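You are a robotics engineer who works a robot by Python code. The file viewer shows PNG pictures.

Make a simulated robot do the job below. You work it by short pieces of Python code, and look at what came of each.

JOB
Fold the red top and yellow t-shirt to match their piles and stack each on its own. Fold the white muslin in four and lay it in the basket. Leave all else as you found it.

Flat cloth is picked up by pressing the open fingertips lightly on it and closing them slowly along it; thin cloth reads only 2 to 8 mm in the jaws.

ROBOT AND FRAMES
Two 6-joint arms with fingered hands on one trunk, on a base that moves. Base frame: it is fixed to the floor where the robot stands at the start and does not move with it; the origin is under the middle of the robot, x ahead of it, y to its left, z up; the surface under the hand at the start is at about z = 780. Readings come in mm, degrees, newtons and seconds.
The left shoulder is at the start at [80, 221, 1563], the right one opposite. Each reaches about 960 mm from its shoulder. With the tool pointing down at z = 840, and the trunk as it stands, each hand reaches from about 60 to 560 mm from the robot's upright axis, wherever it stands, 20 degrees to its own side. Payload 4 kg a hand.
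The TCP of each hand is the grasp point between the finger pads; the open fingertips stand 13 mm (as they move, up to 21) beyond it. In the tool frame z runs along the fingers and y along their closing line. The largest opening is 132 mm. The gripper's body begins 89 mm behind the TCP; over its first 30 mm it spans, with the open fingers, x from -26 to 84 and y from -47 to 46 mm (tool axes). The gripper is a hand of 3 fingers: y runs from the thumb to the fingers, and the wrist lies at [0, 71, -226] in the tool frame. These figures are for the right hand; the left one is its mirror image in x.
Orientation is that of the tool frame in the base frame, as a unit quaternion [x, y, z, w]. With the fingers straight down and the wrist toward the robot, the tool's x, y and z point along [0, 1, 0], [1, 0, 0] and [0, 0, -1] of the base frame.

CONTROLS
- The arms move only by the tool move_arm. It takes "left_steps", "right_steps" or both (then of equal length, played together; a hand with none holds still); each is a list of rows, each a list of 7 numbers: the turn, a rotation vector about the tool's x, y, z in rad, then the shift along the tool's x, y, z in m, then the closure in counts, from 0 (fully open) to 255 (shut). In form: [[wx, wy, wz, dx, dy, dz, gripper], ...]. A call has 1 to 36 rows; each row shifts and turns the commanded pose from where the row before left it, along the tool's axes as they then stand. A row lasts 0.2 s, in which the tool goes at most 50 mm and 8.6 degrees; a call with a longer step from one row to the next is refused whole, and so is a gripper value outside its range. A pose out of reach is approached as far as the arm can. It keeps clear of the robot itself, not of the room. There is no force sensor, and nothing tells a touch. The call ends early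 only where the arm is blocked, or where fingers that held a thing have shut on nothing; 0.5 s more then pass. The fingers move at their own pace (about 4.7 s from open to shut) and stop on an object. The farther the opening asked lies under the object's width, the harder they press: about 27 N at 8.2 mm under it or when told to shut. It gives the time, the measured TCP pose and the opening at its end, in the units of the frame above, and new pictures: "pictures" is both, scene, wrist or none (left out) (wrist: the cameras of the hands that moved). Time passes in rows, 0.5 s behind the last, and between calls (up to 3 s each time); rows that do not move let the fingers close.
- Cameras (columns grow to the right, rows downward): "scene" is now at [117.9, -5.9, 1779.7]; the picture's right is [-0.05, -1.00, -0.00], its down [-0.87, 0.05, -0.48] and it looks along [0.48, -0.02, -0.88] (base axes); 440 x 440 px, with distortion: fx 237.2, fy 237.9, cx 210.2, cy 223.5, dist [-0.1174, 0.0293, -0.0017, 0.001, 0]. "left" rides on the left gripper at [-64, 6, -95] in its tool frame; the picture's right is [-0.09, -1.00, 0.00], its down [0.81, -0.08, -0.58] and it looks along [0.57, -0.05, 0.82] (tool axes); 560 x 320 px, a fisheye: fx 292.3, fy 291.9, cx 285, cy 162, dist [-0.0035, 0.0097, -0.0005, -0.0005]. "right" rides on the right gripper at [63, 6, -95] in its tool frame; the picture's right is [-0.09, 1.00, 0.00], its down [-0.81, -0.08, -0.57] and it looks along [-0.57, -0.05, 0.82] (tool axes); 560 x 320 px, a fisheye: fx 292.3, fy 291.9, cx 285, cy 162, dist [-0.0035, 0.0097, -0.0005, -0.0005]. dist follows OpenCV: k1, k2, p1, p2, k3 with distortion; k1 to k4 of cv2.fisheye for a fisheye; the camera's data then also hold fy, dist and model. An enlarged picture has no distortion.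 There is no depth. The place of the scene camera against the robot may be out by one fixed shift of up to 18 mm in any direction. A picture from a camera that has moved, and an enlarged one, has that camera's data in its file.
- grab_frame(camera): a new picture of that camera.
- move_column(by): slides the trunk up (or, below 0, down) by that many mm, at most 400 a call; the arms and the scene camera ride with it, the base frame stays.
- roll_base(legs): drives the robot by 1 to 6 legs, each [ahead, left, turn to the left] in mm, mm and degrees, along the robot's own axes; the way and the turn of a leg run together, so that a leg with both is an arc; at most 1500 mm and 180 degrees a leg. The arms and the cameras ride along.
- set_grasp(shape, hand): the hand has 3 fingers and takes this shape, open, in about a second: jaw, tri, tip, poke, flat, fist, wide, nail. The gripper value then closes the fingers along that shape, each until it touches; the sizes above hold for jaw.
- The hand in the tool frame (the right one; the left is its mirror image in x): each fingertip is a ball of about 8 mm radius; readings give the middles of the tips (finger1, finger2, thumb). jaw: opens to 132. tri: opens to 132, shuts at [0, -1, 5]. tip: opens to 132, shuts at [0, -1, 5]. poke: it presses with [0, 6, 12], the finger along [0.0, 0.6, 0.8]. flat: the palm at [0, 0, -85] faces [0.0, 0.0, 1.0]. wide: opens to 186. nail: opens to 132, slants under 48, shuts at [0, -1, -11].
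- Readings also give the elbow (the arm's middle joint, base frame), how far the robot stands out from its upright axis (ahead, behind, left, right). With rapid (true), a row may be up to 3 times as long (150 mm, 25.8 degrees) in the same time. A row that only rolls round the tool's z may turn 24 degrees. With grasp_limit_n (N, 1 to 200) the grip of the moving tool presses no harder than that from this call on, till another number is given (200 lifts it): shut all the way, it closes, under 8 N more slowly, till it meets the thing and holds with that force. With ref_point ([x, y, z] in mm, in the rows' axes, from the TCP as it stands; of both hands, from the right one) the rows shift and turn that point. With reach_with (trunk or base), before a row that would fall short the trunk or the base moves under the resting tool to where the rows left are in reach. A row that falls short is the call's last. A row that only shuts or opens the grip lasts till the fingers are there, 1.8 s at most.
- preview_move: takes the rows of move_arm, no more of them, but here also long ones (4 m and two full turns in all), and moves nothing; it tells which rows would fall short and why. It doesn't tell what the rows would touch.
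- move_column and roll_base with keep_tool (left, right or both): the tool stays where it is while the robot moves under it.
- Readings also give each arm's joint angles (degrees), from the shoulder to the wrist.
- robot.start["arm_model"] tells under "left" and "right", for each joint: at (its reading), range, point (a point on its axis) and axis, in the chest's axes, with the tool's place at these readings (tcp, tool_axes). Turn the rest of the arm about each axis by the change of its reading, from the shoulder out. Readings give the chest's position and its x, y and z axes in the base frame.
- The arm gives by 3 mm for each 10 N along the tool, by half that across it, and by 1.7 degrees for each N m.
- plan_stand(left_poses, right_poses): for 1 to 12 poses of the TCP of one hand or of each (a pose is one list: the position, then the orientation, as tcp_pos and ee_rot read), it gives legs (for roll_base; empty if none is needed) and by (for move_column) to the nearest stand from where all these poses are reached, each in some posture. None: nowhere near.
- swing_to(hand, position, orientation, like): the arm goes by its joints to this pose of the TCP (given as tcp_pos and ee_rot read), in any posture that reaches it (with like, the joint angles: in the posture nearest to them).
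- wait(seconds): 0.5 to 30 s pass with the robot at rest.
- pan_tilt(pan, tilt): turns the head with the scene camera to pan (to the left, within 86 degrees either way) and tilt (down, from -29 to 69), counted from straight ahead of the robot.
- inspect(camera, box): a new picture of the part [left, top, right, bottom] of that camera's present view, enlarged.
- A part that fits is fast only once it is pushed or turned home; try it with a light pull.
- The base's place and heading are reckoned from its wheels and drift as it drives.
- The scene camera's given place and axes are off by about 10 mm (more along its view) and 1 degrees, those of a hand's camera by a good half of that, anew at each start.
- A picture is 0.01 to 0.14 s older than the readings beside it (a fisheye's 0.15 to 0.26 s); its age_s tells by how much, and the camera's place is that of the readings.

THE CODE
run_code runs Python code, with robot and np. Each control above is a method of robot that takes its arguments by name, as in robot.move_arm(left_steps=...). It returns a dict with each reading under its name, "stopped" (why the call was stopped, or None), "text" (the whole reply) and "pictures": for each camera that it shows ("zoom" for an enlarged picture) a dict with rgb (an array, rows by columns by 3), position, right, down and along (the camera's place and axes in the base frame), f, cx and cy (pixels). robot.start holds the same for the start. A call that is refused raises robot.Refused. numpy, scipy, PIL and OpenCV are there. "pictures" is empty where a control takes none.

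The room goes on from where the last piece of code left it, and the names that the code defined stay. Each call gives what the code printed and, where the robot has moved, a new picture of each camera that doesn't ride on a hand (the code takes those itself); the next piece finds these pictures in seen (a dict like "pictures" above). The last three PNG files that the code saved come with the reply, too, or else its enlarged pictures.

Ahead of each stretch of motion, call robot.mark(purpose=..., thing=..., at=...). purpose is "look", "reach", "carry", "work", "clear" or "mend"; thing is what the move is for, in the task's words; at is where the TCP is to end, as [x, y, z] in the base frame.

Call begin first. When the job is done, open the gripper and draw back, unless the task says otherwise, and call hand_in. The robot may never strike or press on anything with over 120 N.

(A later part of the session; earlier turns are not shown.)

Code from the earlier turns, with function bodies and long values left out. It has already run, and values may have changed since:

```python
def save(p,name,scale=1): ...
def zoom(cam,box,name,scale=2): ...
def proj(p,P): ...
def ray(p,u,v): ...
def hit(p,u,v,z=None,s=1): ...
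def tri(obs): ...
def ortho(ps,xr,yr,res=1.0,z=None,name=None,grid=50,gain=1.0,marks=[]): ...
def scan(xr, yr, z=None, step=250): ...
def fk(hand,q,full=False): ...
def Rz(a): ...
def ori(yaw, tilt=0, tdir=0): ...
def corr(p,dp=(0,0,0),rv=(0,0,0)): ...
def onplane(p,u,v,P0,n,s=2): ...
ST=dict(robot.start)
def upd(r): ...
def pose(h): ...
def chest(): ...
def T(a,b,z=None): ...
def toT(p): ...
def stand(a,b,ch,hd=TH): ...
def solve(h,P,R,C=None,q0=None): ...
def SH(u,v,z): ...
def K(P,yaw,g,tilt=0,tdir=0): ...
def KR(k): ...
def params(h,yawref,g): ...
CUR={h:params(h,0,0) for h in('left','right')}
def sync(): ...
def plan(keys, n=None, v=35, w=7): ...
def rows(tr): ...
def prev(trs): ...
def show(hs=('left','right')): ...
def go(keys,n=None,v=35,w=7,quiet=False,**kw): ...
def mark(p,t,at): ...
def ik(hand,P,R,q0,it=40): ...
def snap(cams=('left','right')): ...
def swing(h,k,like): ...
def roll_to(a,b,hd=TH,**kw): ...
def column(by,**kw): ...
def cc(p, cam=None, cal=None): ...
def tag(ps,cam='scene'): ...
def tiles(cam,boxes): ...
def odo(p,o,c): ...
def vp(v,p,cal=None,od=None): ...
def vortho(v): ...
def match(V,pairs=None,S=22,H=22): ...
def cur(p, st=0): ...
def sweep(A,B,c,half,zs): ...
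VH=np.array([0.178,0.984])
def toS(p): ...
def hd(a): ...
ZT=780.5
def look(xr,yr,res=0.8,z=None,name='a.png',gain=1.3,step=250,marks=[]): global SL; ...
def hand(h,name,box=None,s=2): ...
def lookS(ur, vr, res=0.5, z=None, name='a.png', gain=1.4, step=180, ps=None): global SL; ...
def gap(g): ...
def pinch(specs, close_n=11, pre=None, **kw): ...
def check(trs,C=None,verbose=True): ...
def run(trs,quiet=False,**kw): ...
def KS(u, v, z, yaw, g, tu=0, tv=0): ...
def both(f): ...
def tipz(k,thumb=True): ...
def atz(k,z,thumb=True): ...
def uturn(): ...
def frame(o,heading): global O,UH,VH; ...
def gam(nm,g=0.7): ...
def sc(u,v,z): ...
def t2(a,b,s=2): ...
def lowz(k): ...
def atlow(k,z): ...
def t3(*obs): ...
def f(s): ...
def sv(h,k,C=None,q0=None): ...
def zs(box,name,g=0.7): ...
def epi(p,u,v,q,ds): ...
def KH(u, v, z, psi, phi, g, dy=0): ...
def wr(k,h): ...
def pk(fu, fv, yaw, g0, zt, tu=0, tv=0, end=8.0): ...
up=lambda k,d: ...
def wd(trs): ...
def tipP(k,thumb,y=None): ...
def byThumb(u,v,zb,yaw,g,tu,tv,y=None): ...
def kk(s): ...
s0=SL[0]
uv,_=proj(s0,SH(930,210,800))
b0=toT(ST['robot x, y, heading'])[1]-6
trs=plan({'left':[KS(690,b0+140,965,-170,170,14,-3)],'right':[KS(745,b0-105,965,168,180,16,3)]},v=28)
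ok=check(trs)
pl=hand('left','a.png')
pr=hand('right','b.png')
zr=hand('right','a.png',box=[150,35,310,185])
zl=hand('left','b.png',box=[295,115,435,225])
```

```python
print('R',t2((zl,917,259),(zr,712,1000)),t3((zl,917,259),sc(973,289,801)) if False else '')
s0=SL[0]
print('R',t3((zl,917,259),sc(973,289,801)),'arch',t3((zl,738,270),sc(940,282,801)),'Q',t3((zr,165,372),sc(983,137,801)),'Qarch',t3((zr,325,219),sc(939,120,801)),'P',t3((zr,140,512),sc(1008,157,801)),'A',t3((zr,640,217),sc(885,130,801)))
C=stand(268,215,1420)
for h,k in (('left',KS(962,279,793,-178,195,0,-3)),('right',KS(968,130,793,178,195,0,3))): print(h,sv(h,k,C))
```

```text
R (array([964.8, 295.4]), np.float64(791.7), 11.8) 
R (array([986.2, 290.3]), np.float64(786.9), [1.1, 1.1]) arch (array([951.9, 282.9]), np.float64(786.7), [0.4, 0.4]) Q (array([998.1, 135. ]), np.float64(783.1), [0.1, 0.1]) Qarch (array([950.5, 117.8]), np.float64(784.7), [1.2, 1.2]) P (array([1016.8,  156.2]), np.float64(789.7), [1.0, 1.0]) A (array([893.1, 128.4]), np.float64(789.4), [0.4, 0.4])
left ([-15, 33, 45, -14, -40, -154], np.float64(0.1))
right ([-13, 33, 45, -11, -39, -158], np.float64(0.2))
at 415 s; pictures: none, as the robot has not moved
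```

```python
mark('reach','white muslin',SH(955,280,793))
roll_to(266,226)
print([toS(CUR[h]) for h in CUR])
trs=plan({'left':[KS(905,295,930,-174,190,8,-4),KS(958,280,850,-178,200,2,-3)]},v=25); ok=check(trs); print(ok,wd(trs))
if ok and min(wd(trs))>140:
    run(trs)
    pl=hand('left','a.png'); gam('a.png',0.9); pr=hand('right','b.png'); gam('b.png',0.9)
```

```text
roll None [286.8, 190.7, -7.6] [259.8 226.1]
[array([819. , 365.6]), array([877. , 122.1])]
left 9 rows; min [ -17.    1.   59.  -17.  -66. -156.] max [ -13.   30.  116.  -13.  -49. -153.] maxstep 9.0 bad []
True [244. 232. 216. 200. 190. 188. 194. 205. 219. 230.]
left pos [987.0, 154.4, 849.7] cmd [ 986.1  154.3  850.  -185.4    1.6   -3.2  200. ] w 27.4 tips [[-12.5, 22.0, 6.0], [12.6, 22.1, 4.8], [-0.6, -23.0, 4.6]] q [-16.0, 28.9, 0.0, 61.5, -12.7, -50.1, -156.1]
base [286.8, 190.7, -7.6] chest [293.5, 188.0, 1420.2] t 418.8
at 419 s; pictures: scene, a.png, b.png
```

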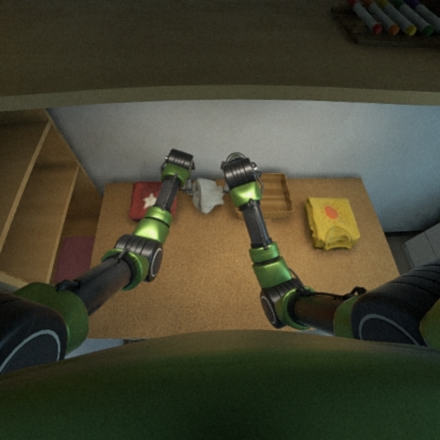

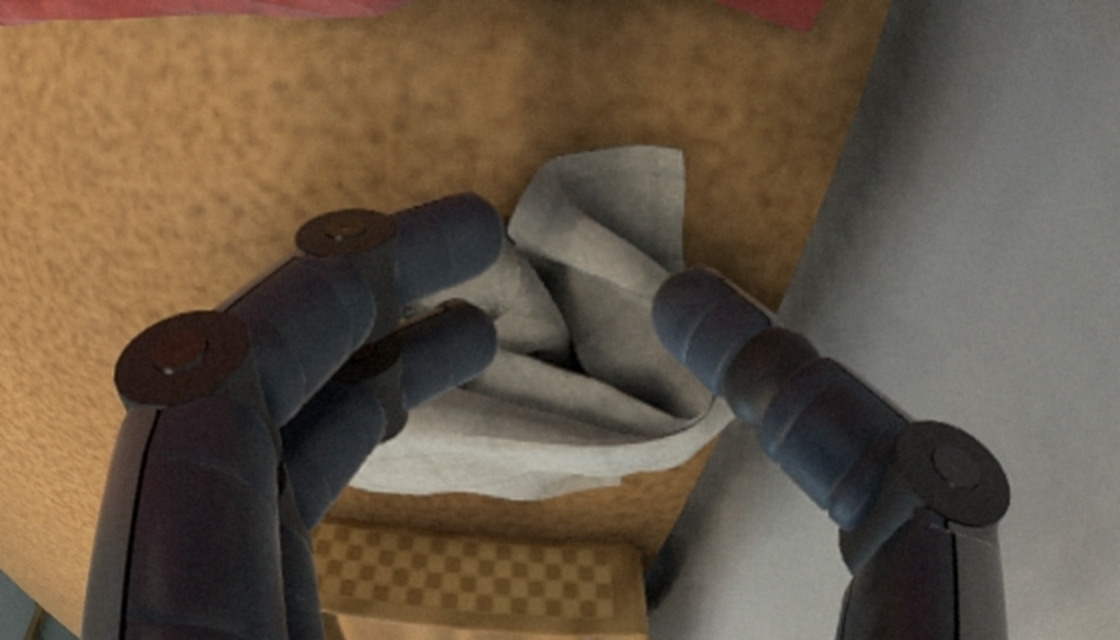

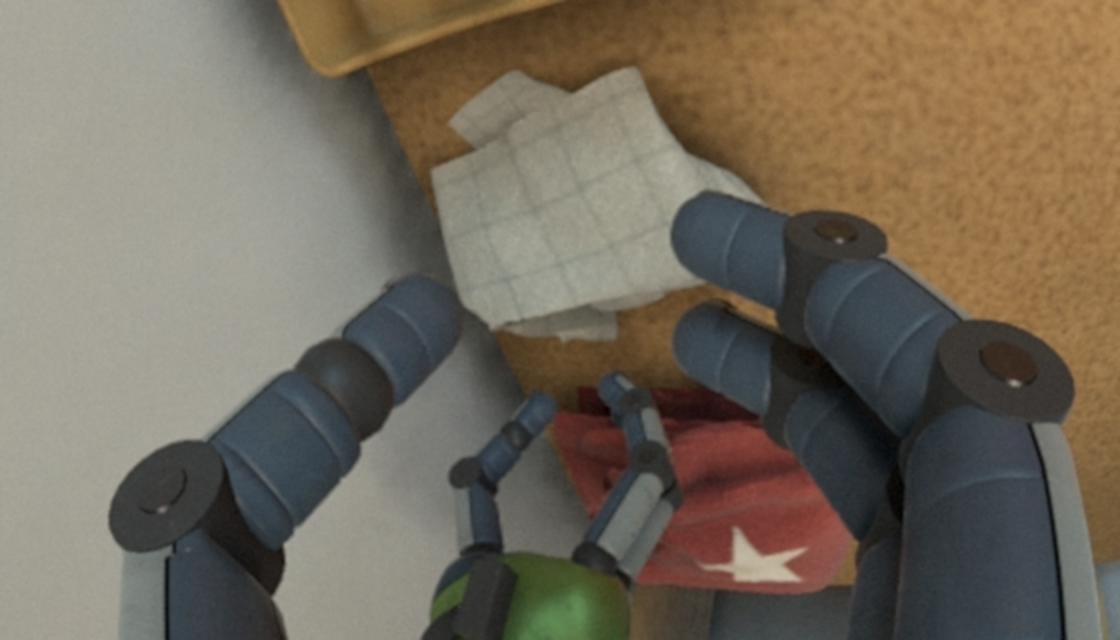

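```python
print([[toS(hit(pl,u,v,z,2)).tolist() for z in (783,795)] for u,v in [(684,150),(684,220),(550,160),(510,230),(620,147)]], 'wall',toS(hit(pl,835,150,781,2)))
print('arch',t2((pl,550,160),(pr,616,339)))
l0=byThumb(982,281,779.6,-178,198,1,-2); l1=byThumb(963,281,779.8,-178,255,1,-2,y=6)
print(toS(l0),toS(tipP(l0,False)),tipz(l0,False),toS(l1))
trs=plan({'left':[up(l0,22),l0,l1,l1]},n=[3,3,10,2]); print(check(trs))
```

```text
[[[988.3, 291.2], [984.8, 295.5]], [[993.7, 269.0], [989.7, 275.1]], [[951.6, 282.7], [951.1, 287.8]], [[942.6, 259.0], [942.7, 265.8]], [[970.3, 289.3], [968.2, 293.7]]] wall [1035.5  299.7]
arch (array([950. , 286.7]), np.float64(791.8), 1.4)
[959.2 280.3] [936.5 279.4] 777.6366641149804 [956.9 280.9]
left 18 rows; min [ -16.   30.   43.  -17.  -49. -156.] max [ -16.   34.   60.  -13.  -38. -151.] maxstep 4.0 bad []
True
at 419 s; pictures: none, as the robot has not moved
```

```python
l0=byThumb(988,277,779.8,-178,202,-1.5,-2); l1=byThumb(969,277,779.9,-178,255,-1.5,-2,y=6)
print(toS(l0),toS(tipP(l0,False)),tipz(l0,False),toS(l1))
trs=plan({'left':[up(l0,22),l0,l1,l1]},n=[3,3,10,2]); ok=check(trs); print(ok)
mark('reach','white muslin',l1)
run(trs)
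pl=hand('left','a.png'); gam('a.png',0.8); pr=hand('right','b.png'); gam('b.png',0.9)
```

```text
[966.4 276.4] [944.6 275.5] 779.782208028208 [963.1 276.9]
left 18 rows; min [ -16.   30.   34.  -16.  -49. -156.] max [ -16.   39.   60.  -13.  -37. -151.] maxstep 7.0 bad []
True
left pos [992.6, 149.9, 792.2] cmd [ 990.8  150.6  792.3 -185.4   -1.7   -1.8  255. ] w 6.3 tips [[-11.5, 1.1, 1.2], [11.4, 7.1, 2.7], [0.0, -3.8, -0.9]] q [-16.2, 37.1, 0.0, 38.4, -15.8, -39.0, -151.9]
base [286.8, 190.7, -7.6] chest [292.9, 188.0, 1420.2] t 423.7
at 424 s; pictures: scene, a.png, b.png
```

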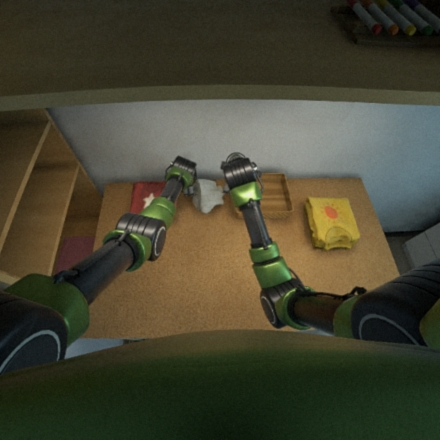

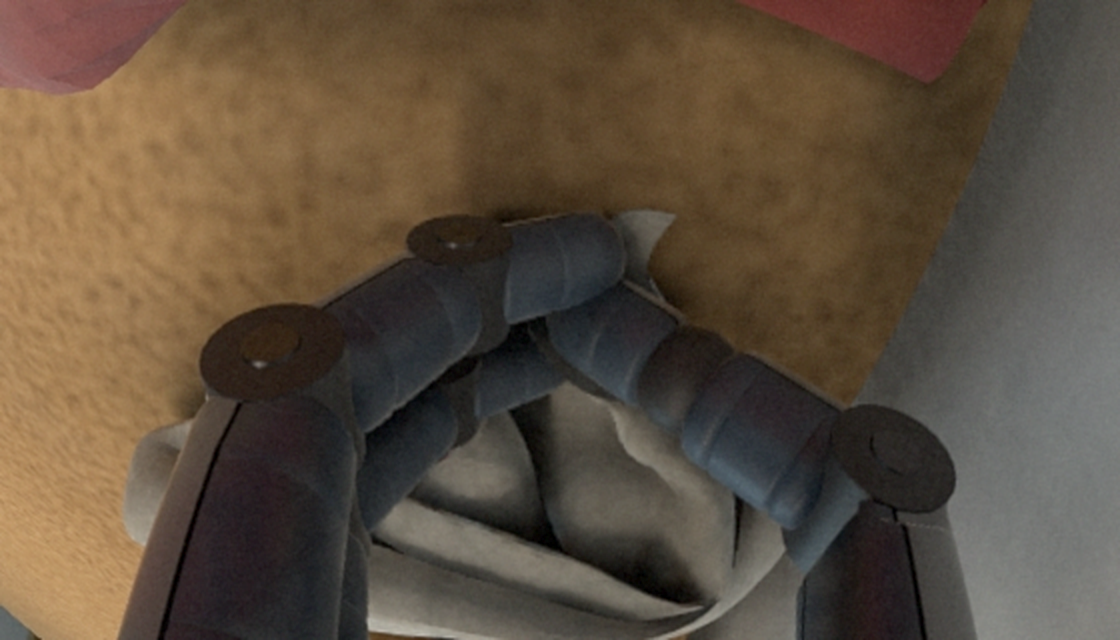

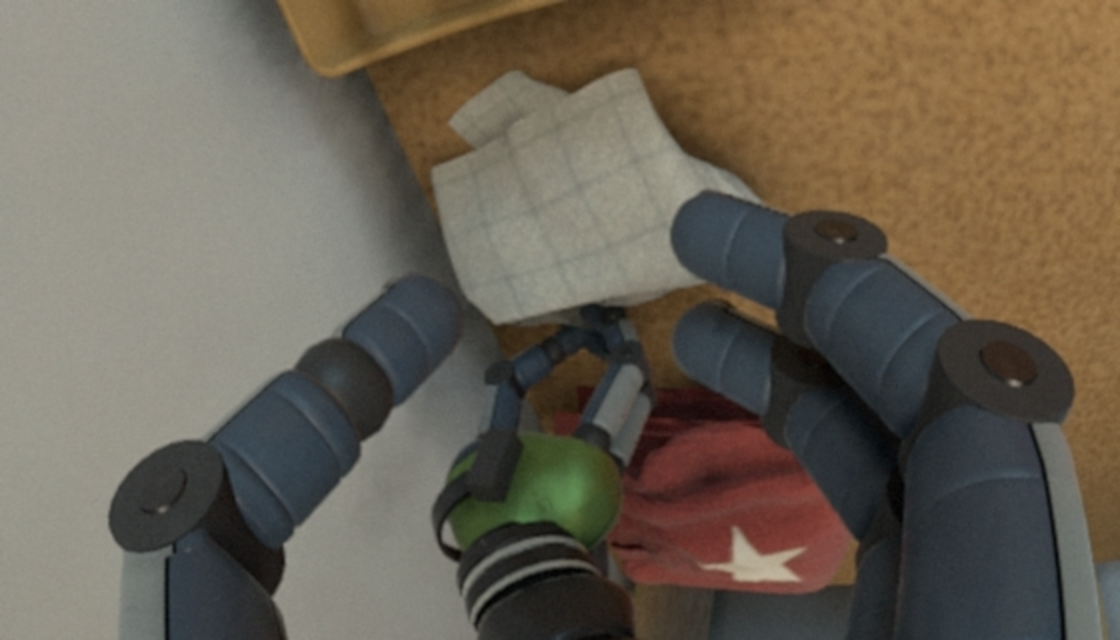

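```python
kl=[KS(955,273,835,-178,255,2,-2),KS(925,266,930,-177,255,10,-2)]
kr=[KS(868,112,966,168,175,16,4),KS(835,85,968,165,165,16,6)]
trs=plan({'left':kl,'right':kr},n=[4,5]); ok=check(trs); print(ok,wd(trs))
mark('work','white muslin',SH(800,280,1150))
run(trs)
pl=hand('left','a.png'); gam('a.png',0.8); pr=hand('right','b.png'); gam('b.png',0.9)
```

```text
left 9 rows; min [ -20.   21.   36.  -19.  -59. -154.] max [ -16.   38.   85.  -16.  -38. -151.] maxstep 7.0 bad []
right 9 rows; min [ -17.    2.  105.  -21.  -64. -150.] max [ -12.    9.  115.  -17.  -63. -149.] maxstep 2.0 bad []
True [262. 258. 253. 246. 241. 234. 228. 223. 221. 220.]
left pos [952.3, 144.0, 928.9] cmd [ 951.6  144.6  930.  -184.4    9.7   -3.3  255. ] w 5.7 tips [[-11.5, 1.1, 1.2], [11.4, 7.1, 2.7], [0.0, -3.8, -0.9]] q [-20.2, 20.0, 0.0, 86.3, -18.5, -59.6, -153.2]
right pos [840.8, -23.9, 967.3] cmd [839.  -23.3 968.  157.6  16.6   3.9 165. ] w 45.2 tips [[12.4, 30.5, 5.4], [-11.5, 31.1, 5.1], [-0.7, -32.6, 3.7]] q [-12.3, 1.9, 0.0, 115.0, -17.1, -64.7, -149.3]
base [286.8, 190.7, -7.6] chest [292.9, 188.1, 1420.2] t 426.3
at 426 s; pictures: scene, a.png, b.png
```

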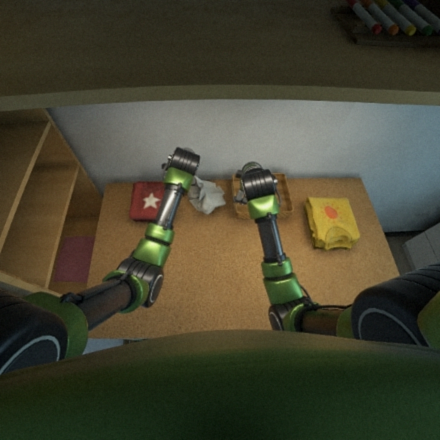

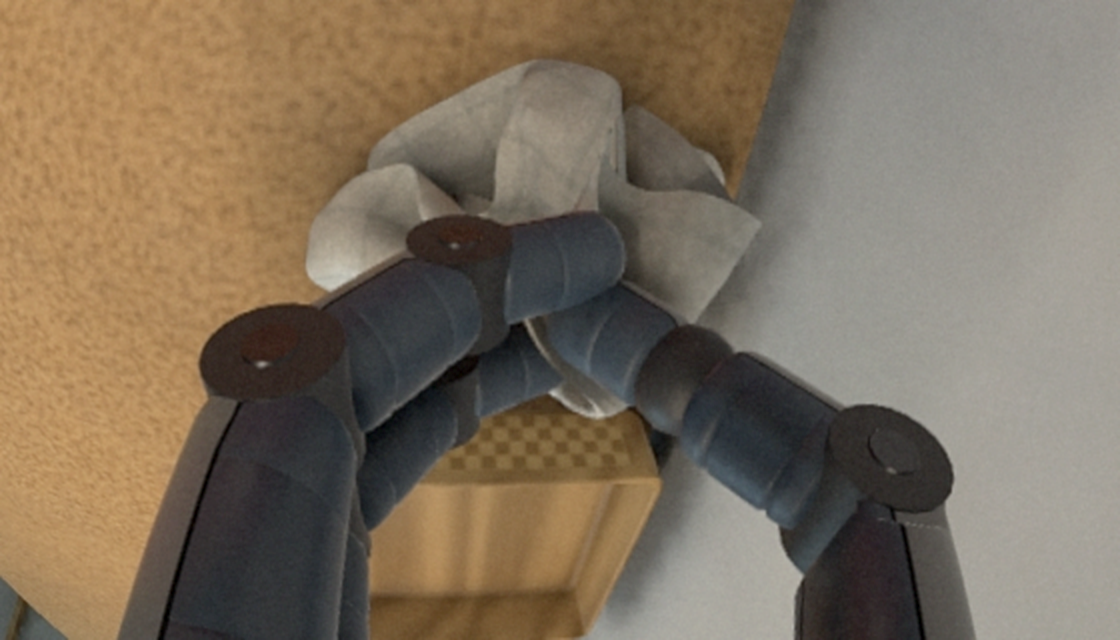

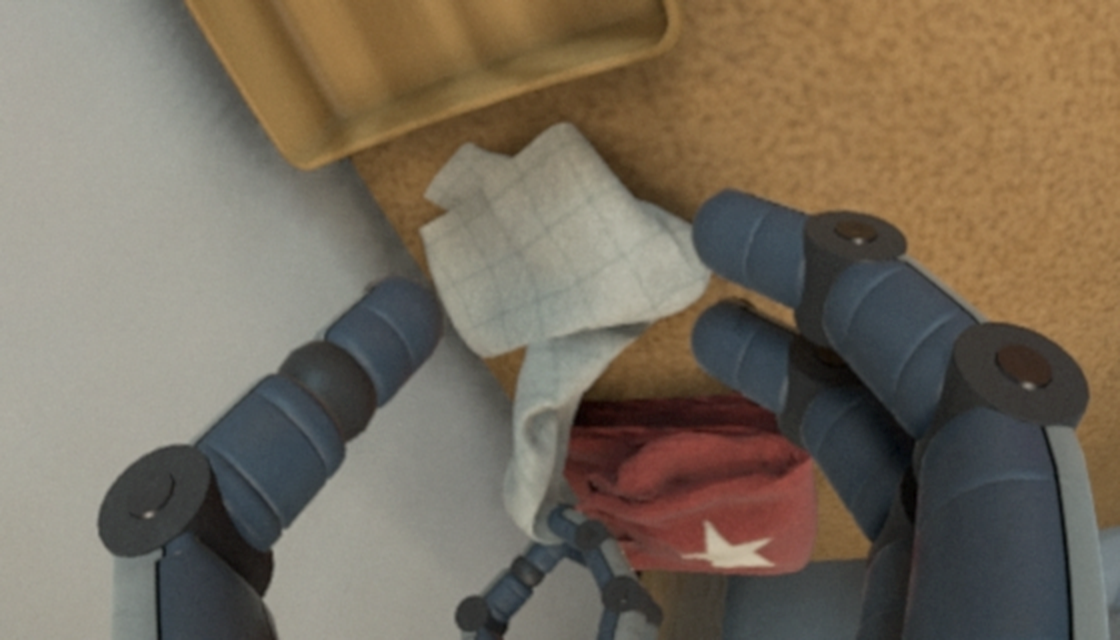

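```python
kl=[KS(885,262,1050,-177,255,22,-2),KS(850,270,1160,-176,255,36,-2)]
kr=[KS(815,60,972,162,150,16,10),KS(800,40,978,158,140,16,16)]
trs=plan({'left':kl,'right':kr},n=[5,5]); ok=check(trs); print(ok,wd(trs),[ (toS(wr(k,'left')),round(wr(k,'left')[2])) for k in kl])
if ok:
    run(trs,quiet=True); roll_to(70,226); show(); robot.wait(seconds=0.5)
    pl=hand('left','a.png'); gam('a.png',0.8); pr=hand('right','b.png'); gam('b.png',0.9)
    zS=zs([150,110,270,230],'c.png',0.85)
```

```text
left 10 rows; min [ -29.   12.   85.  -31.  -70. -156.] max [ -20.   21.  128.  -19.  -59. -153.] maxstep 6.0 bad []
right 10 rows; min [ -12.   -3.  115.  -17.  -67. -150.] max [  -1.    2.  122.   -3.  -64. -150.] maxstep 2.0 bad []
True [220. 218. 218. 221. 227. 234. 244. 257. 271. 284. 294.] [(array([734.6, 265.5]), 1233), (array([659.8, 271.7]), 1301)]
roll None [101.4, 213.2, -7.5] [ 73.1 224.5]
left pos [690.9, 182.9, 1158.7] cmd [ 690.9  182.9 1158.7 -183.3   35.2   -6.6  255. ] w 5.9 tips [[-11.5, 1.1, 1.2], [11.4, 7.1, 2.7], [0.0, -3.8, -0.9]] q [-28.4, 11.8, 0.0, 128.8, -31.0, -69.9, -155.9]
right pos [612.1, -38.4, 977.0] cmd [612.1 -38.4 977.  150.9  17.8  13.9 140. ] w 58.3 tips [[12.7, 36.5, 5.2], [-12.1, 37.8, 4.9], [-0.2, -38.1, 4.9]] q [-0.8, -3.7, 0.0, 122.6, -3.3, -66.6, -149.7]
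base [101.4, 213.2, -7.5] chest [104.0, 211.0, 1420.2] t 432.1
at 435 s; pictures: scene, a.png, b.png, c.png
```

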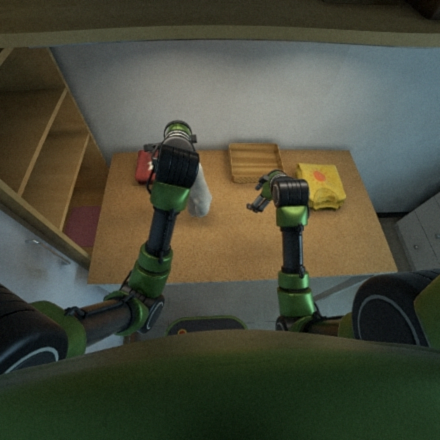

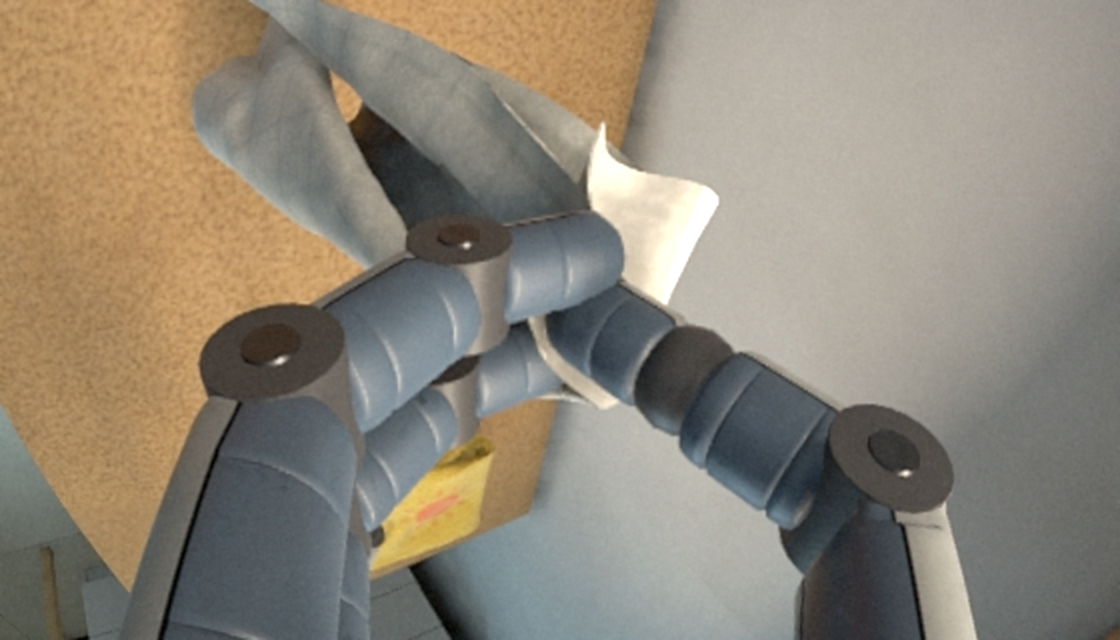

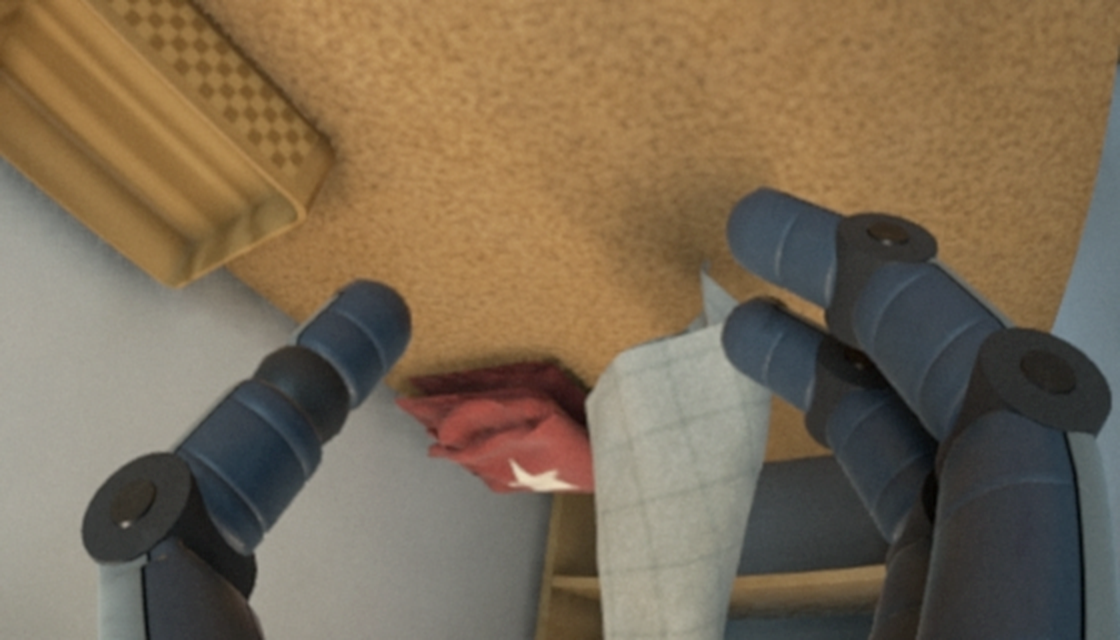

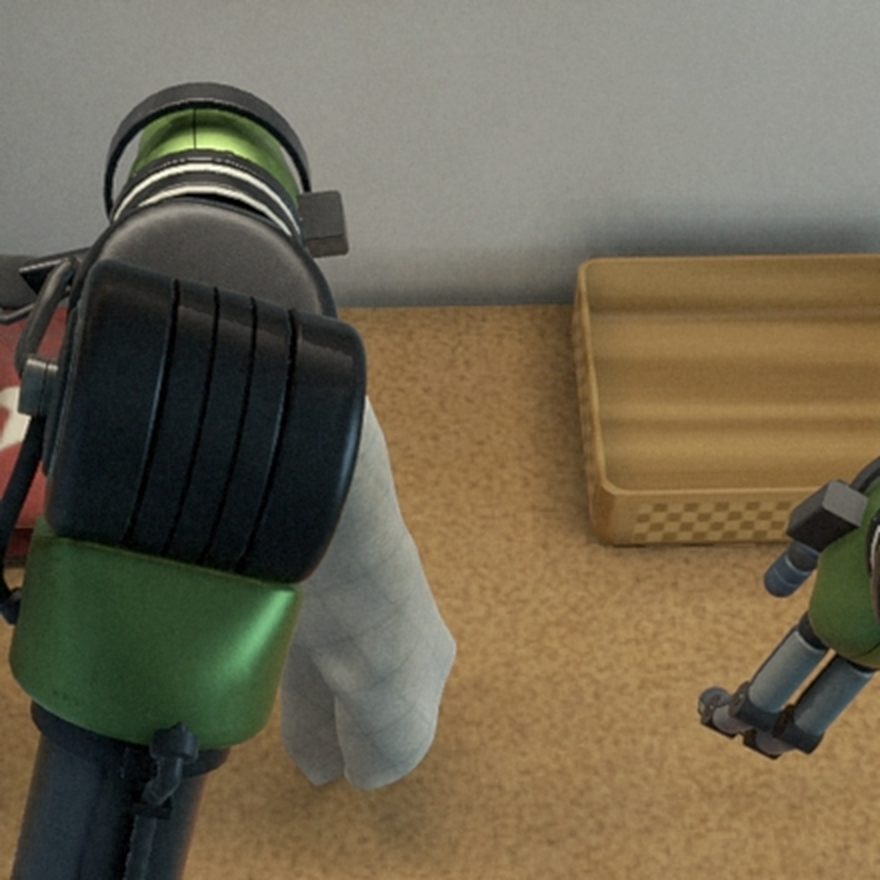

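```python
zr=hand('right','a.png',box=[270,120,410,260]); gam('a.png',0.9)
zl=hand('left','b.png',box=[90,0,330,130]); gam('b.png',0.8)
zS2=zs([182,175,220,222],'c.png',0.8)
```

```text
at 435 s; pictures: a.png, b.png, c.png
```

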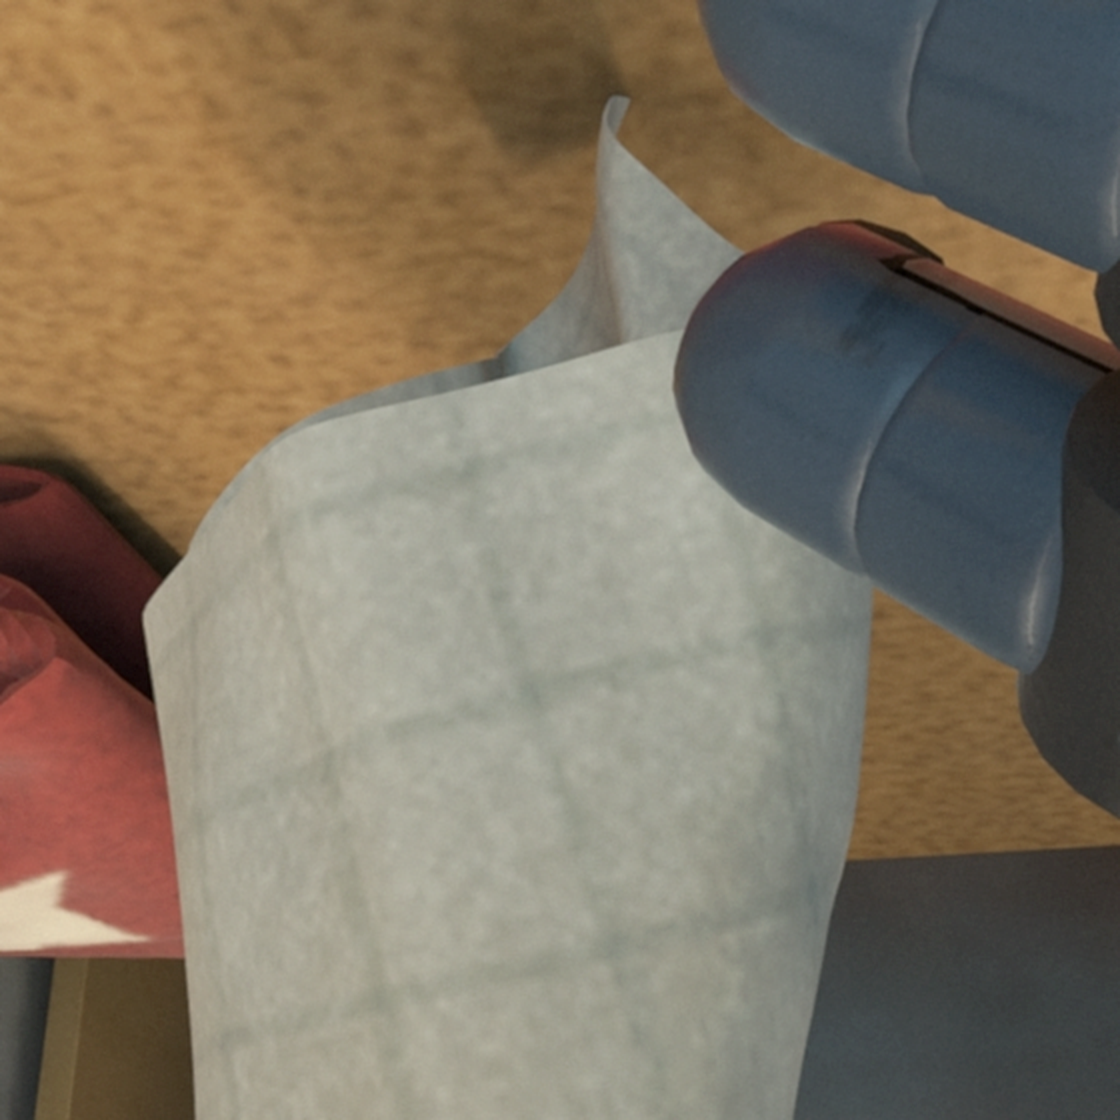

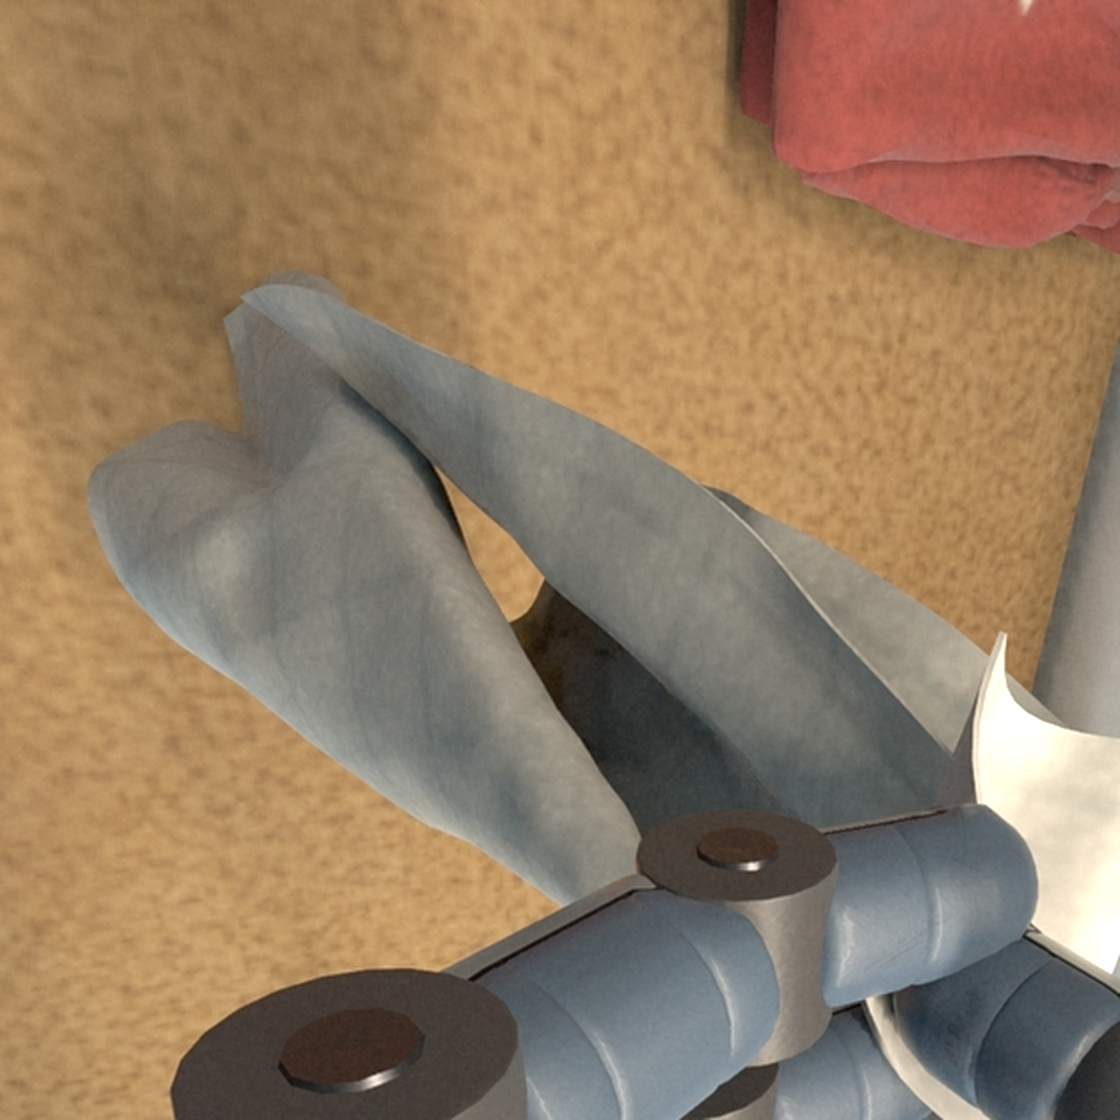

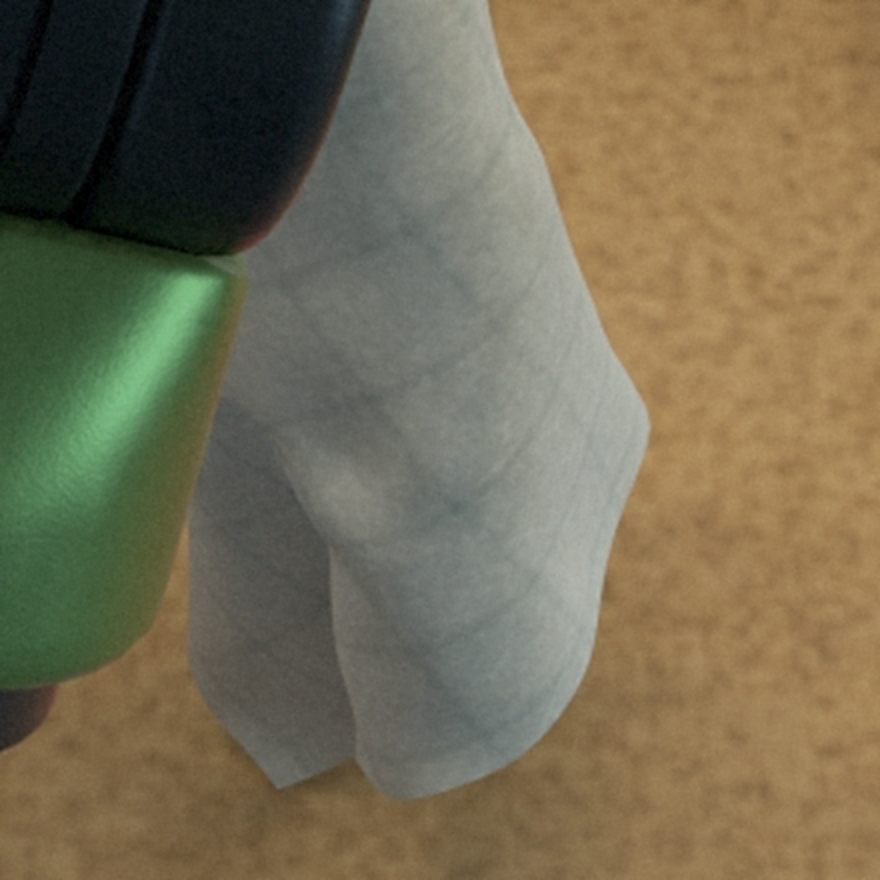

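```python
for p in (zl,zr,zS2): print(toS(p['position']),round(p['position'][2]))
print('low',t2((zr,625,98),(zS2,280,787)),t2((zl,226,318),(zS2,280,787)))
print('right bulge',t2((zr,275,445),(zS2,650,425)))
def epi2(p,u,v,qs,zs_):
    for z in zs_:
        X=hit(p,u,v,z,2); print('   z',z,toS(X),[np.round(proj(q,X)[0]*2).astype(int).tolist() for q in qs])
for nm,(u,v) in dict(leftend=(243,297),leftedge=(710,487),inner1=(512,622),inner2=(545,580),nearlobe=(90,490)).items():
    print(nm); epi2(zl,u,v,(zr,zS2),(860,880,900,920,940))
print('farsil'); 
for b in (220,240,260,280,300):
    d=ray(zr,143/2,615/2); P0=zr['position']; t=(b-toS(P0)[1])/(d[:2]@VH); X=P0+t*d; print(b,toS(X),round(X[2]),np.round(proj(zl,X)[0]*2))
```

```text
[596.8 333.5] 1221
[563.6 -31.1] 1033
[158.5 226.6] 1652
low (array([651.4, 265. ]), np.float64(782.9), 0.6) (array([652.2, 265.5]), np.float64(779.8), 0.5)
right bulge (array([672.4, 182.8]), np.float64(895.4), 2.7)
leftend
   z 860 [646.5 283.4] [[700, 514], [172, 627]]
   z 880 [643.8 286.2] [[726, 629], [151, 587]]
   z 900 [641. 289.] [[754, 750], [130, 546]]
   z 920 [638.2 291.7] [[784, 879], [107, 504]]
   z 940 [635.6 294.5] [[815, 1016], [83, 459]]
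leftedge
   z 860 [778.8 243.3] [[-86, 515], [351, 114]]
   z 880 [768.8 248.3] [[-42, 620], [325, 94]]
   z 900 [758.7 253.3] [[6, 732], [299, 73]]
   z 920 [748.7 258.3] [[56, 851], [271, 51]]
   z 940 [738.5 263.3] [[110, 979], [241, 29]]
inner1
   z 860 [708.5 198.4] [[135, 318], [566, 368]]
   z 880 [702.4 206. ] [[181, 450], [532, 338]]
   z 900 [696.2 213.4] [[230, 588], [497, 308]]
   z 920 [690.  220.9] [[281, 734], [460, 276]]
   z 940 [683.8 228.4] [[336, 888], [422, 243]]
inner2
   z 860 [720.3 212.2] [[111, 376], [500, 325]]
   z 880 [713.4 218.9] [[156, 500], [469, 298]]
   z 900 [706.5 225.6] [[204, 631], [436, 269]]
   z 920 [699.7 232.4] [[254, 770], [402, 239]]
   z 940 [692.9 239. ] [[307, 917], [366, 207]]
nearlobe
   z 860 [603.7 236.1] [[906, 323], [404, 797]]
   z 880 [603.3 241.5] [[930, 463], [375, 751]]
   z 900 [602.9 246.9] [[956, 610], [344, 703]]
   z 920 [602.5 252.3] [[983, 765], [312, 653]]
   z 940 [602.1 257.7] [[1011, 927], [278, 601]]
farsil
220 [714. 220.] 899 [569. 597.]
240 [726. 240.] 888 [593. 518.]
260 [738. 260.] 878 [616. 439.]
280 [749.9 280. ] 867 [640. 361.]
300 [761.9 300. ] 856 [664. 283.]
at 435 s; pictures: none, as the robot has not moved
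```

```python
show()
```

```text
left pos [690.9, 182.9, 1158.7] cmd [ 690.9  182.9 1158.7 -183.3   35.2   -6.6  255. ] w 5.9 tips [[-11.5, 1.1, 1.2], [11.4, 7.1, 2.7], [0.0, -3.8, -0.9]] q [-28.4, 11.8, 0.0, 128.8, -31.0, -69.9, -155.9]
right pos [612.1, -38.4, 977.0] cmd [612.1 -38.4 977.  150.9  17.8  13.9 140. ] w 58.3 tips [[12.7, 36.5, 5.2], [-12.1, 37.8, 4.9], [-0.2, -38.1, 4.9]] q [-0.8, -3.7, 0.0, 122.6, -3.3, -66.6, -149.7]
base [101.4, 213.2, -7.5] chest [104.0, 211.0, 1420.2] t 432.1
at 435 s; pictures: none, as the robot has not moved
```

```python
pl=hand('left','l.png'); pr=hand('right','r.png')
ps=robot.grab_frame(camera='scene')['pictures']['scene']; save(ps,'s.png',2)
```

```text
at 435 s; pictures: l.png, r.png, s.png
```

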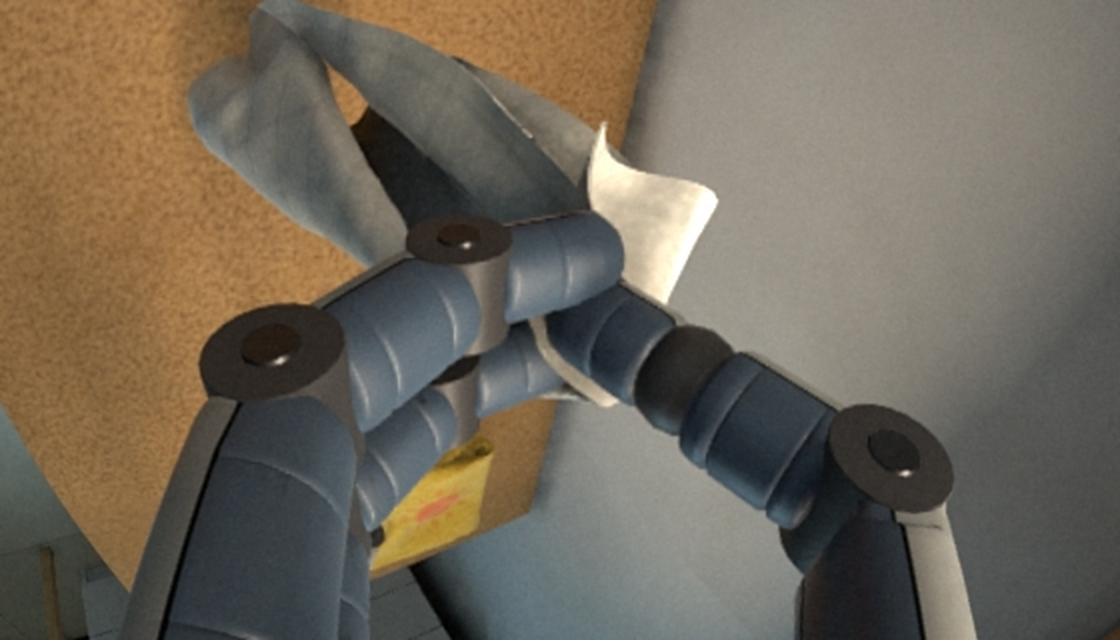

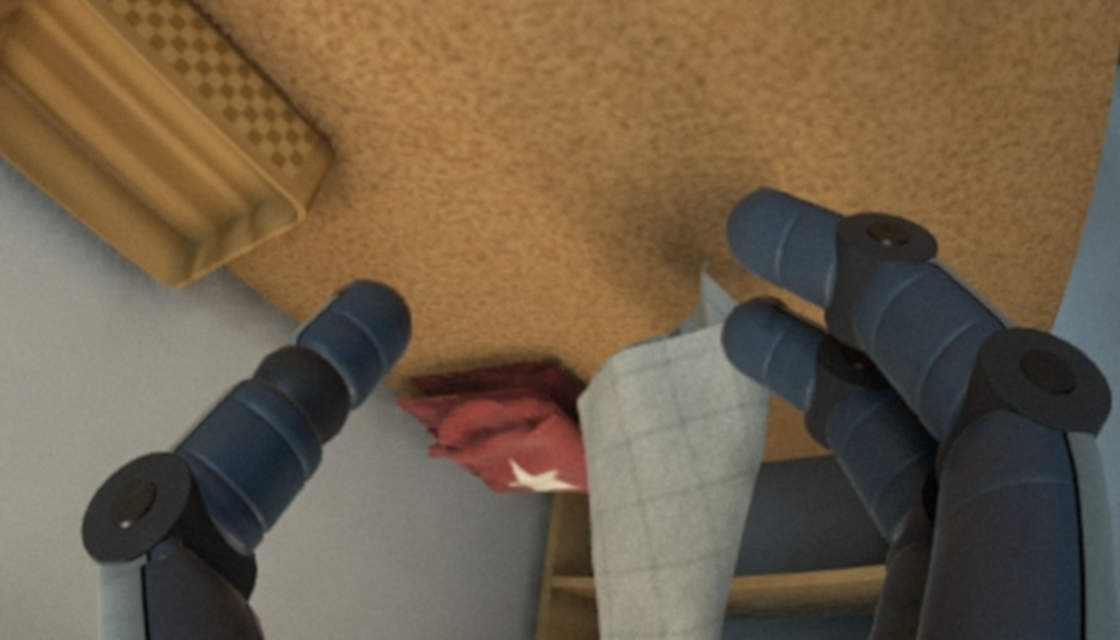

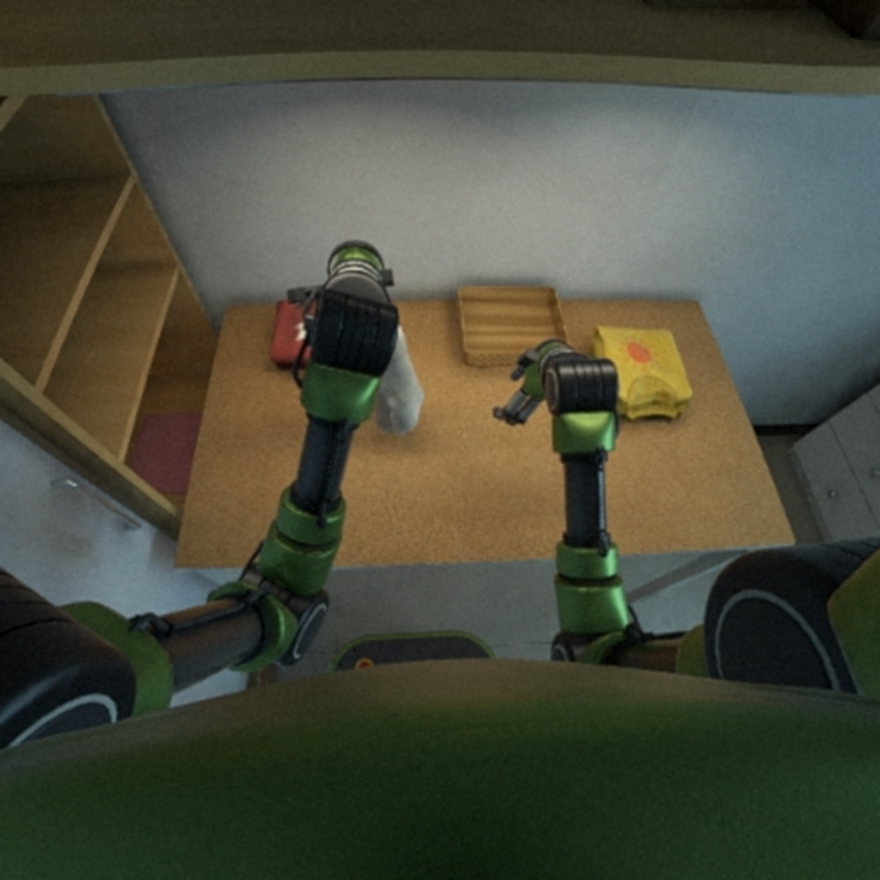

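```python
zl=hand('left','zl.png',[80,0,220,80]); gam('zl.png',0.6)
zl2=hand('left','zl2.png',[190,10,330,110]); gam('zl2.png',0.6)
zr=hand('right','zr.png',[270,110,410,250]); gam('zr.png',0.8)
for uv in [(265,5),(190,100),(458,58),(530,135),(600,140),(365,108),(325,65)]:
    print(uv,[ (z,np.round(toS(hit(pl,*uv,z,2))).tolist()) for z in (790,860,890,950)])
print(toS(pl['position']),pl['position'][2],toS(pr['position']),pr['position'][2])
```

```text
(265, 5) [(790, [661.0, 274.0]), (860, [651.0, 284.0]), (890, [646.0, 288.0]), (950, [637.0, 296.0])]
(190, 100) [(790, [605.0, 211.0]), (860, [604.0, 231.0]), (890, [603.0, 240.0]), (950, [602.0, 257.0])]
(458, 58) [(790, [819.0, 225.0]), (860, [783.0, 242.0]), (890, [768.0, 250.0]), (950, [737.0, 265.0])]
(530, 135) [(790, [904.0, 148.0]), (860, [854.0, 178.0]), (890, [833.0, 191.0]), (950, [790.0, 217.0])]
(600, 140) [(790, [993.0, 138.0]), (860, [929.0, 170.0]), (890, [901.0, 183.0]), (950, [846.0, 210.0])]
(365, 108) [(790, [741.0, 187.0]), (860, [718.0, 210.0]), (890, [708.0, 221.0]), (950, [688.0, 241.0])]
(325, 65) [(790, [707.0, 225.0]), (860, [690.0, 242.0]), (890, [682.0, 250.0]), (950, [666.0, 265.0])]
[596.8 333.5] 1221.3950022189247 [563.6 -31.1] 1033.3713958577132
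at 435 s; pictures: zl.png, zl2.png, zr.png
```

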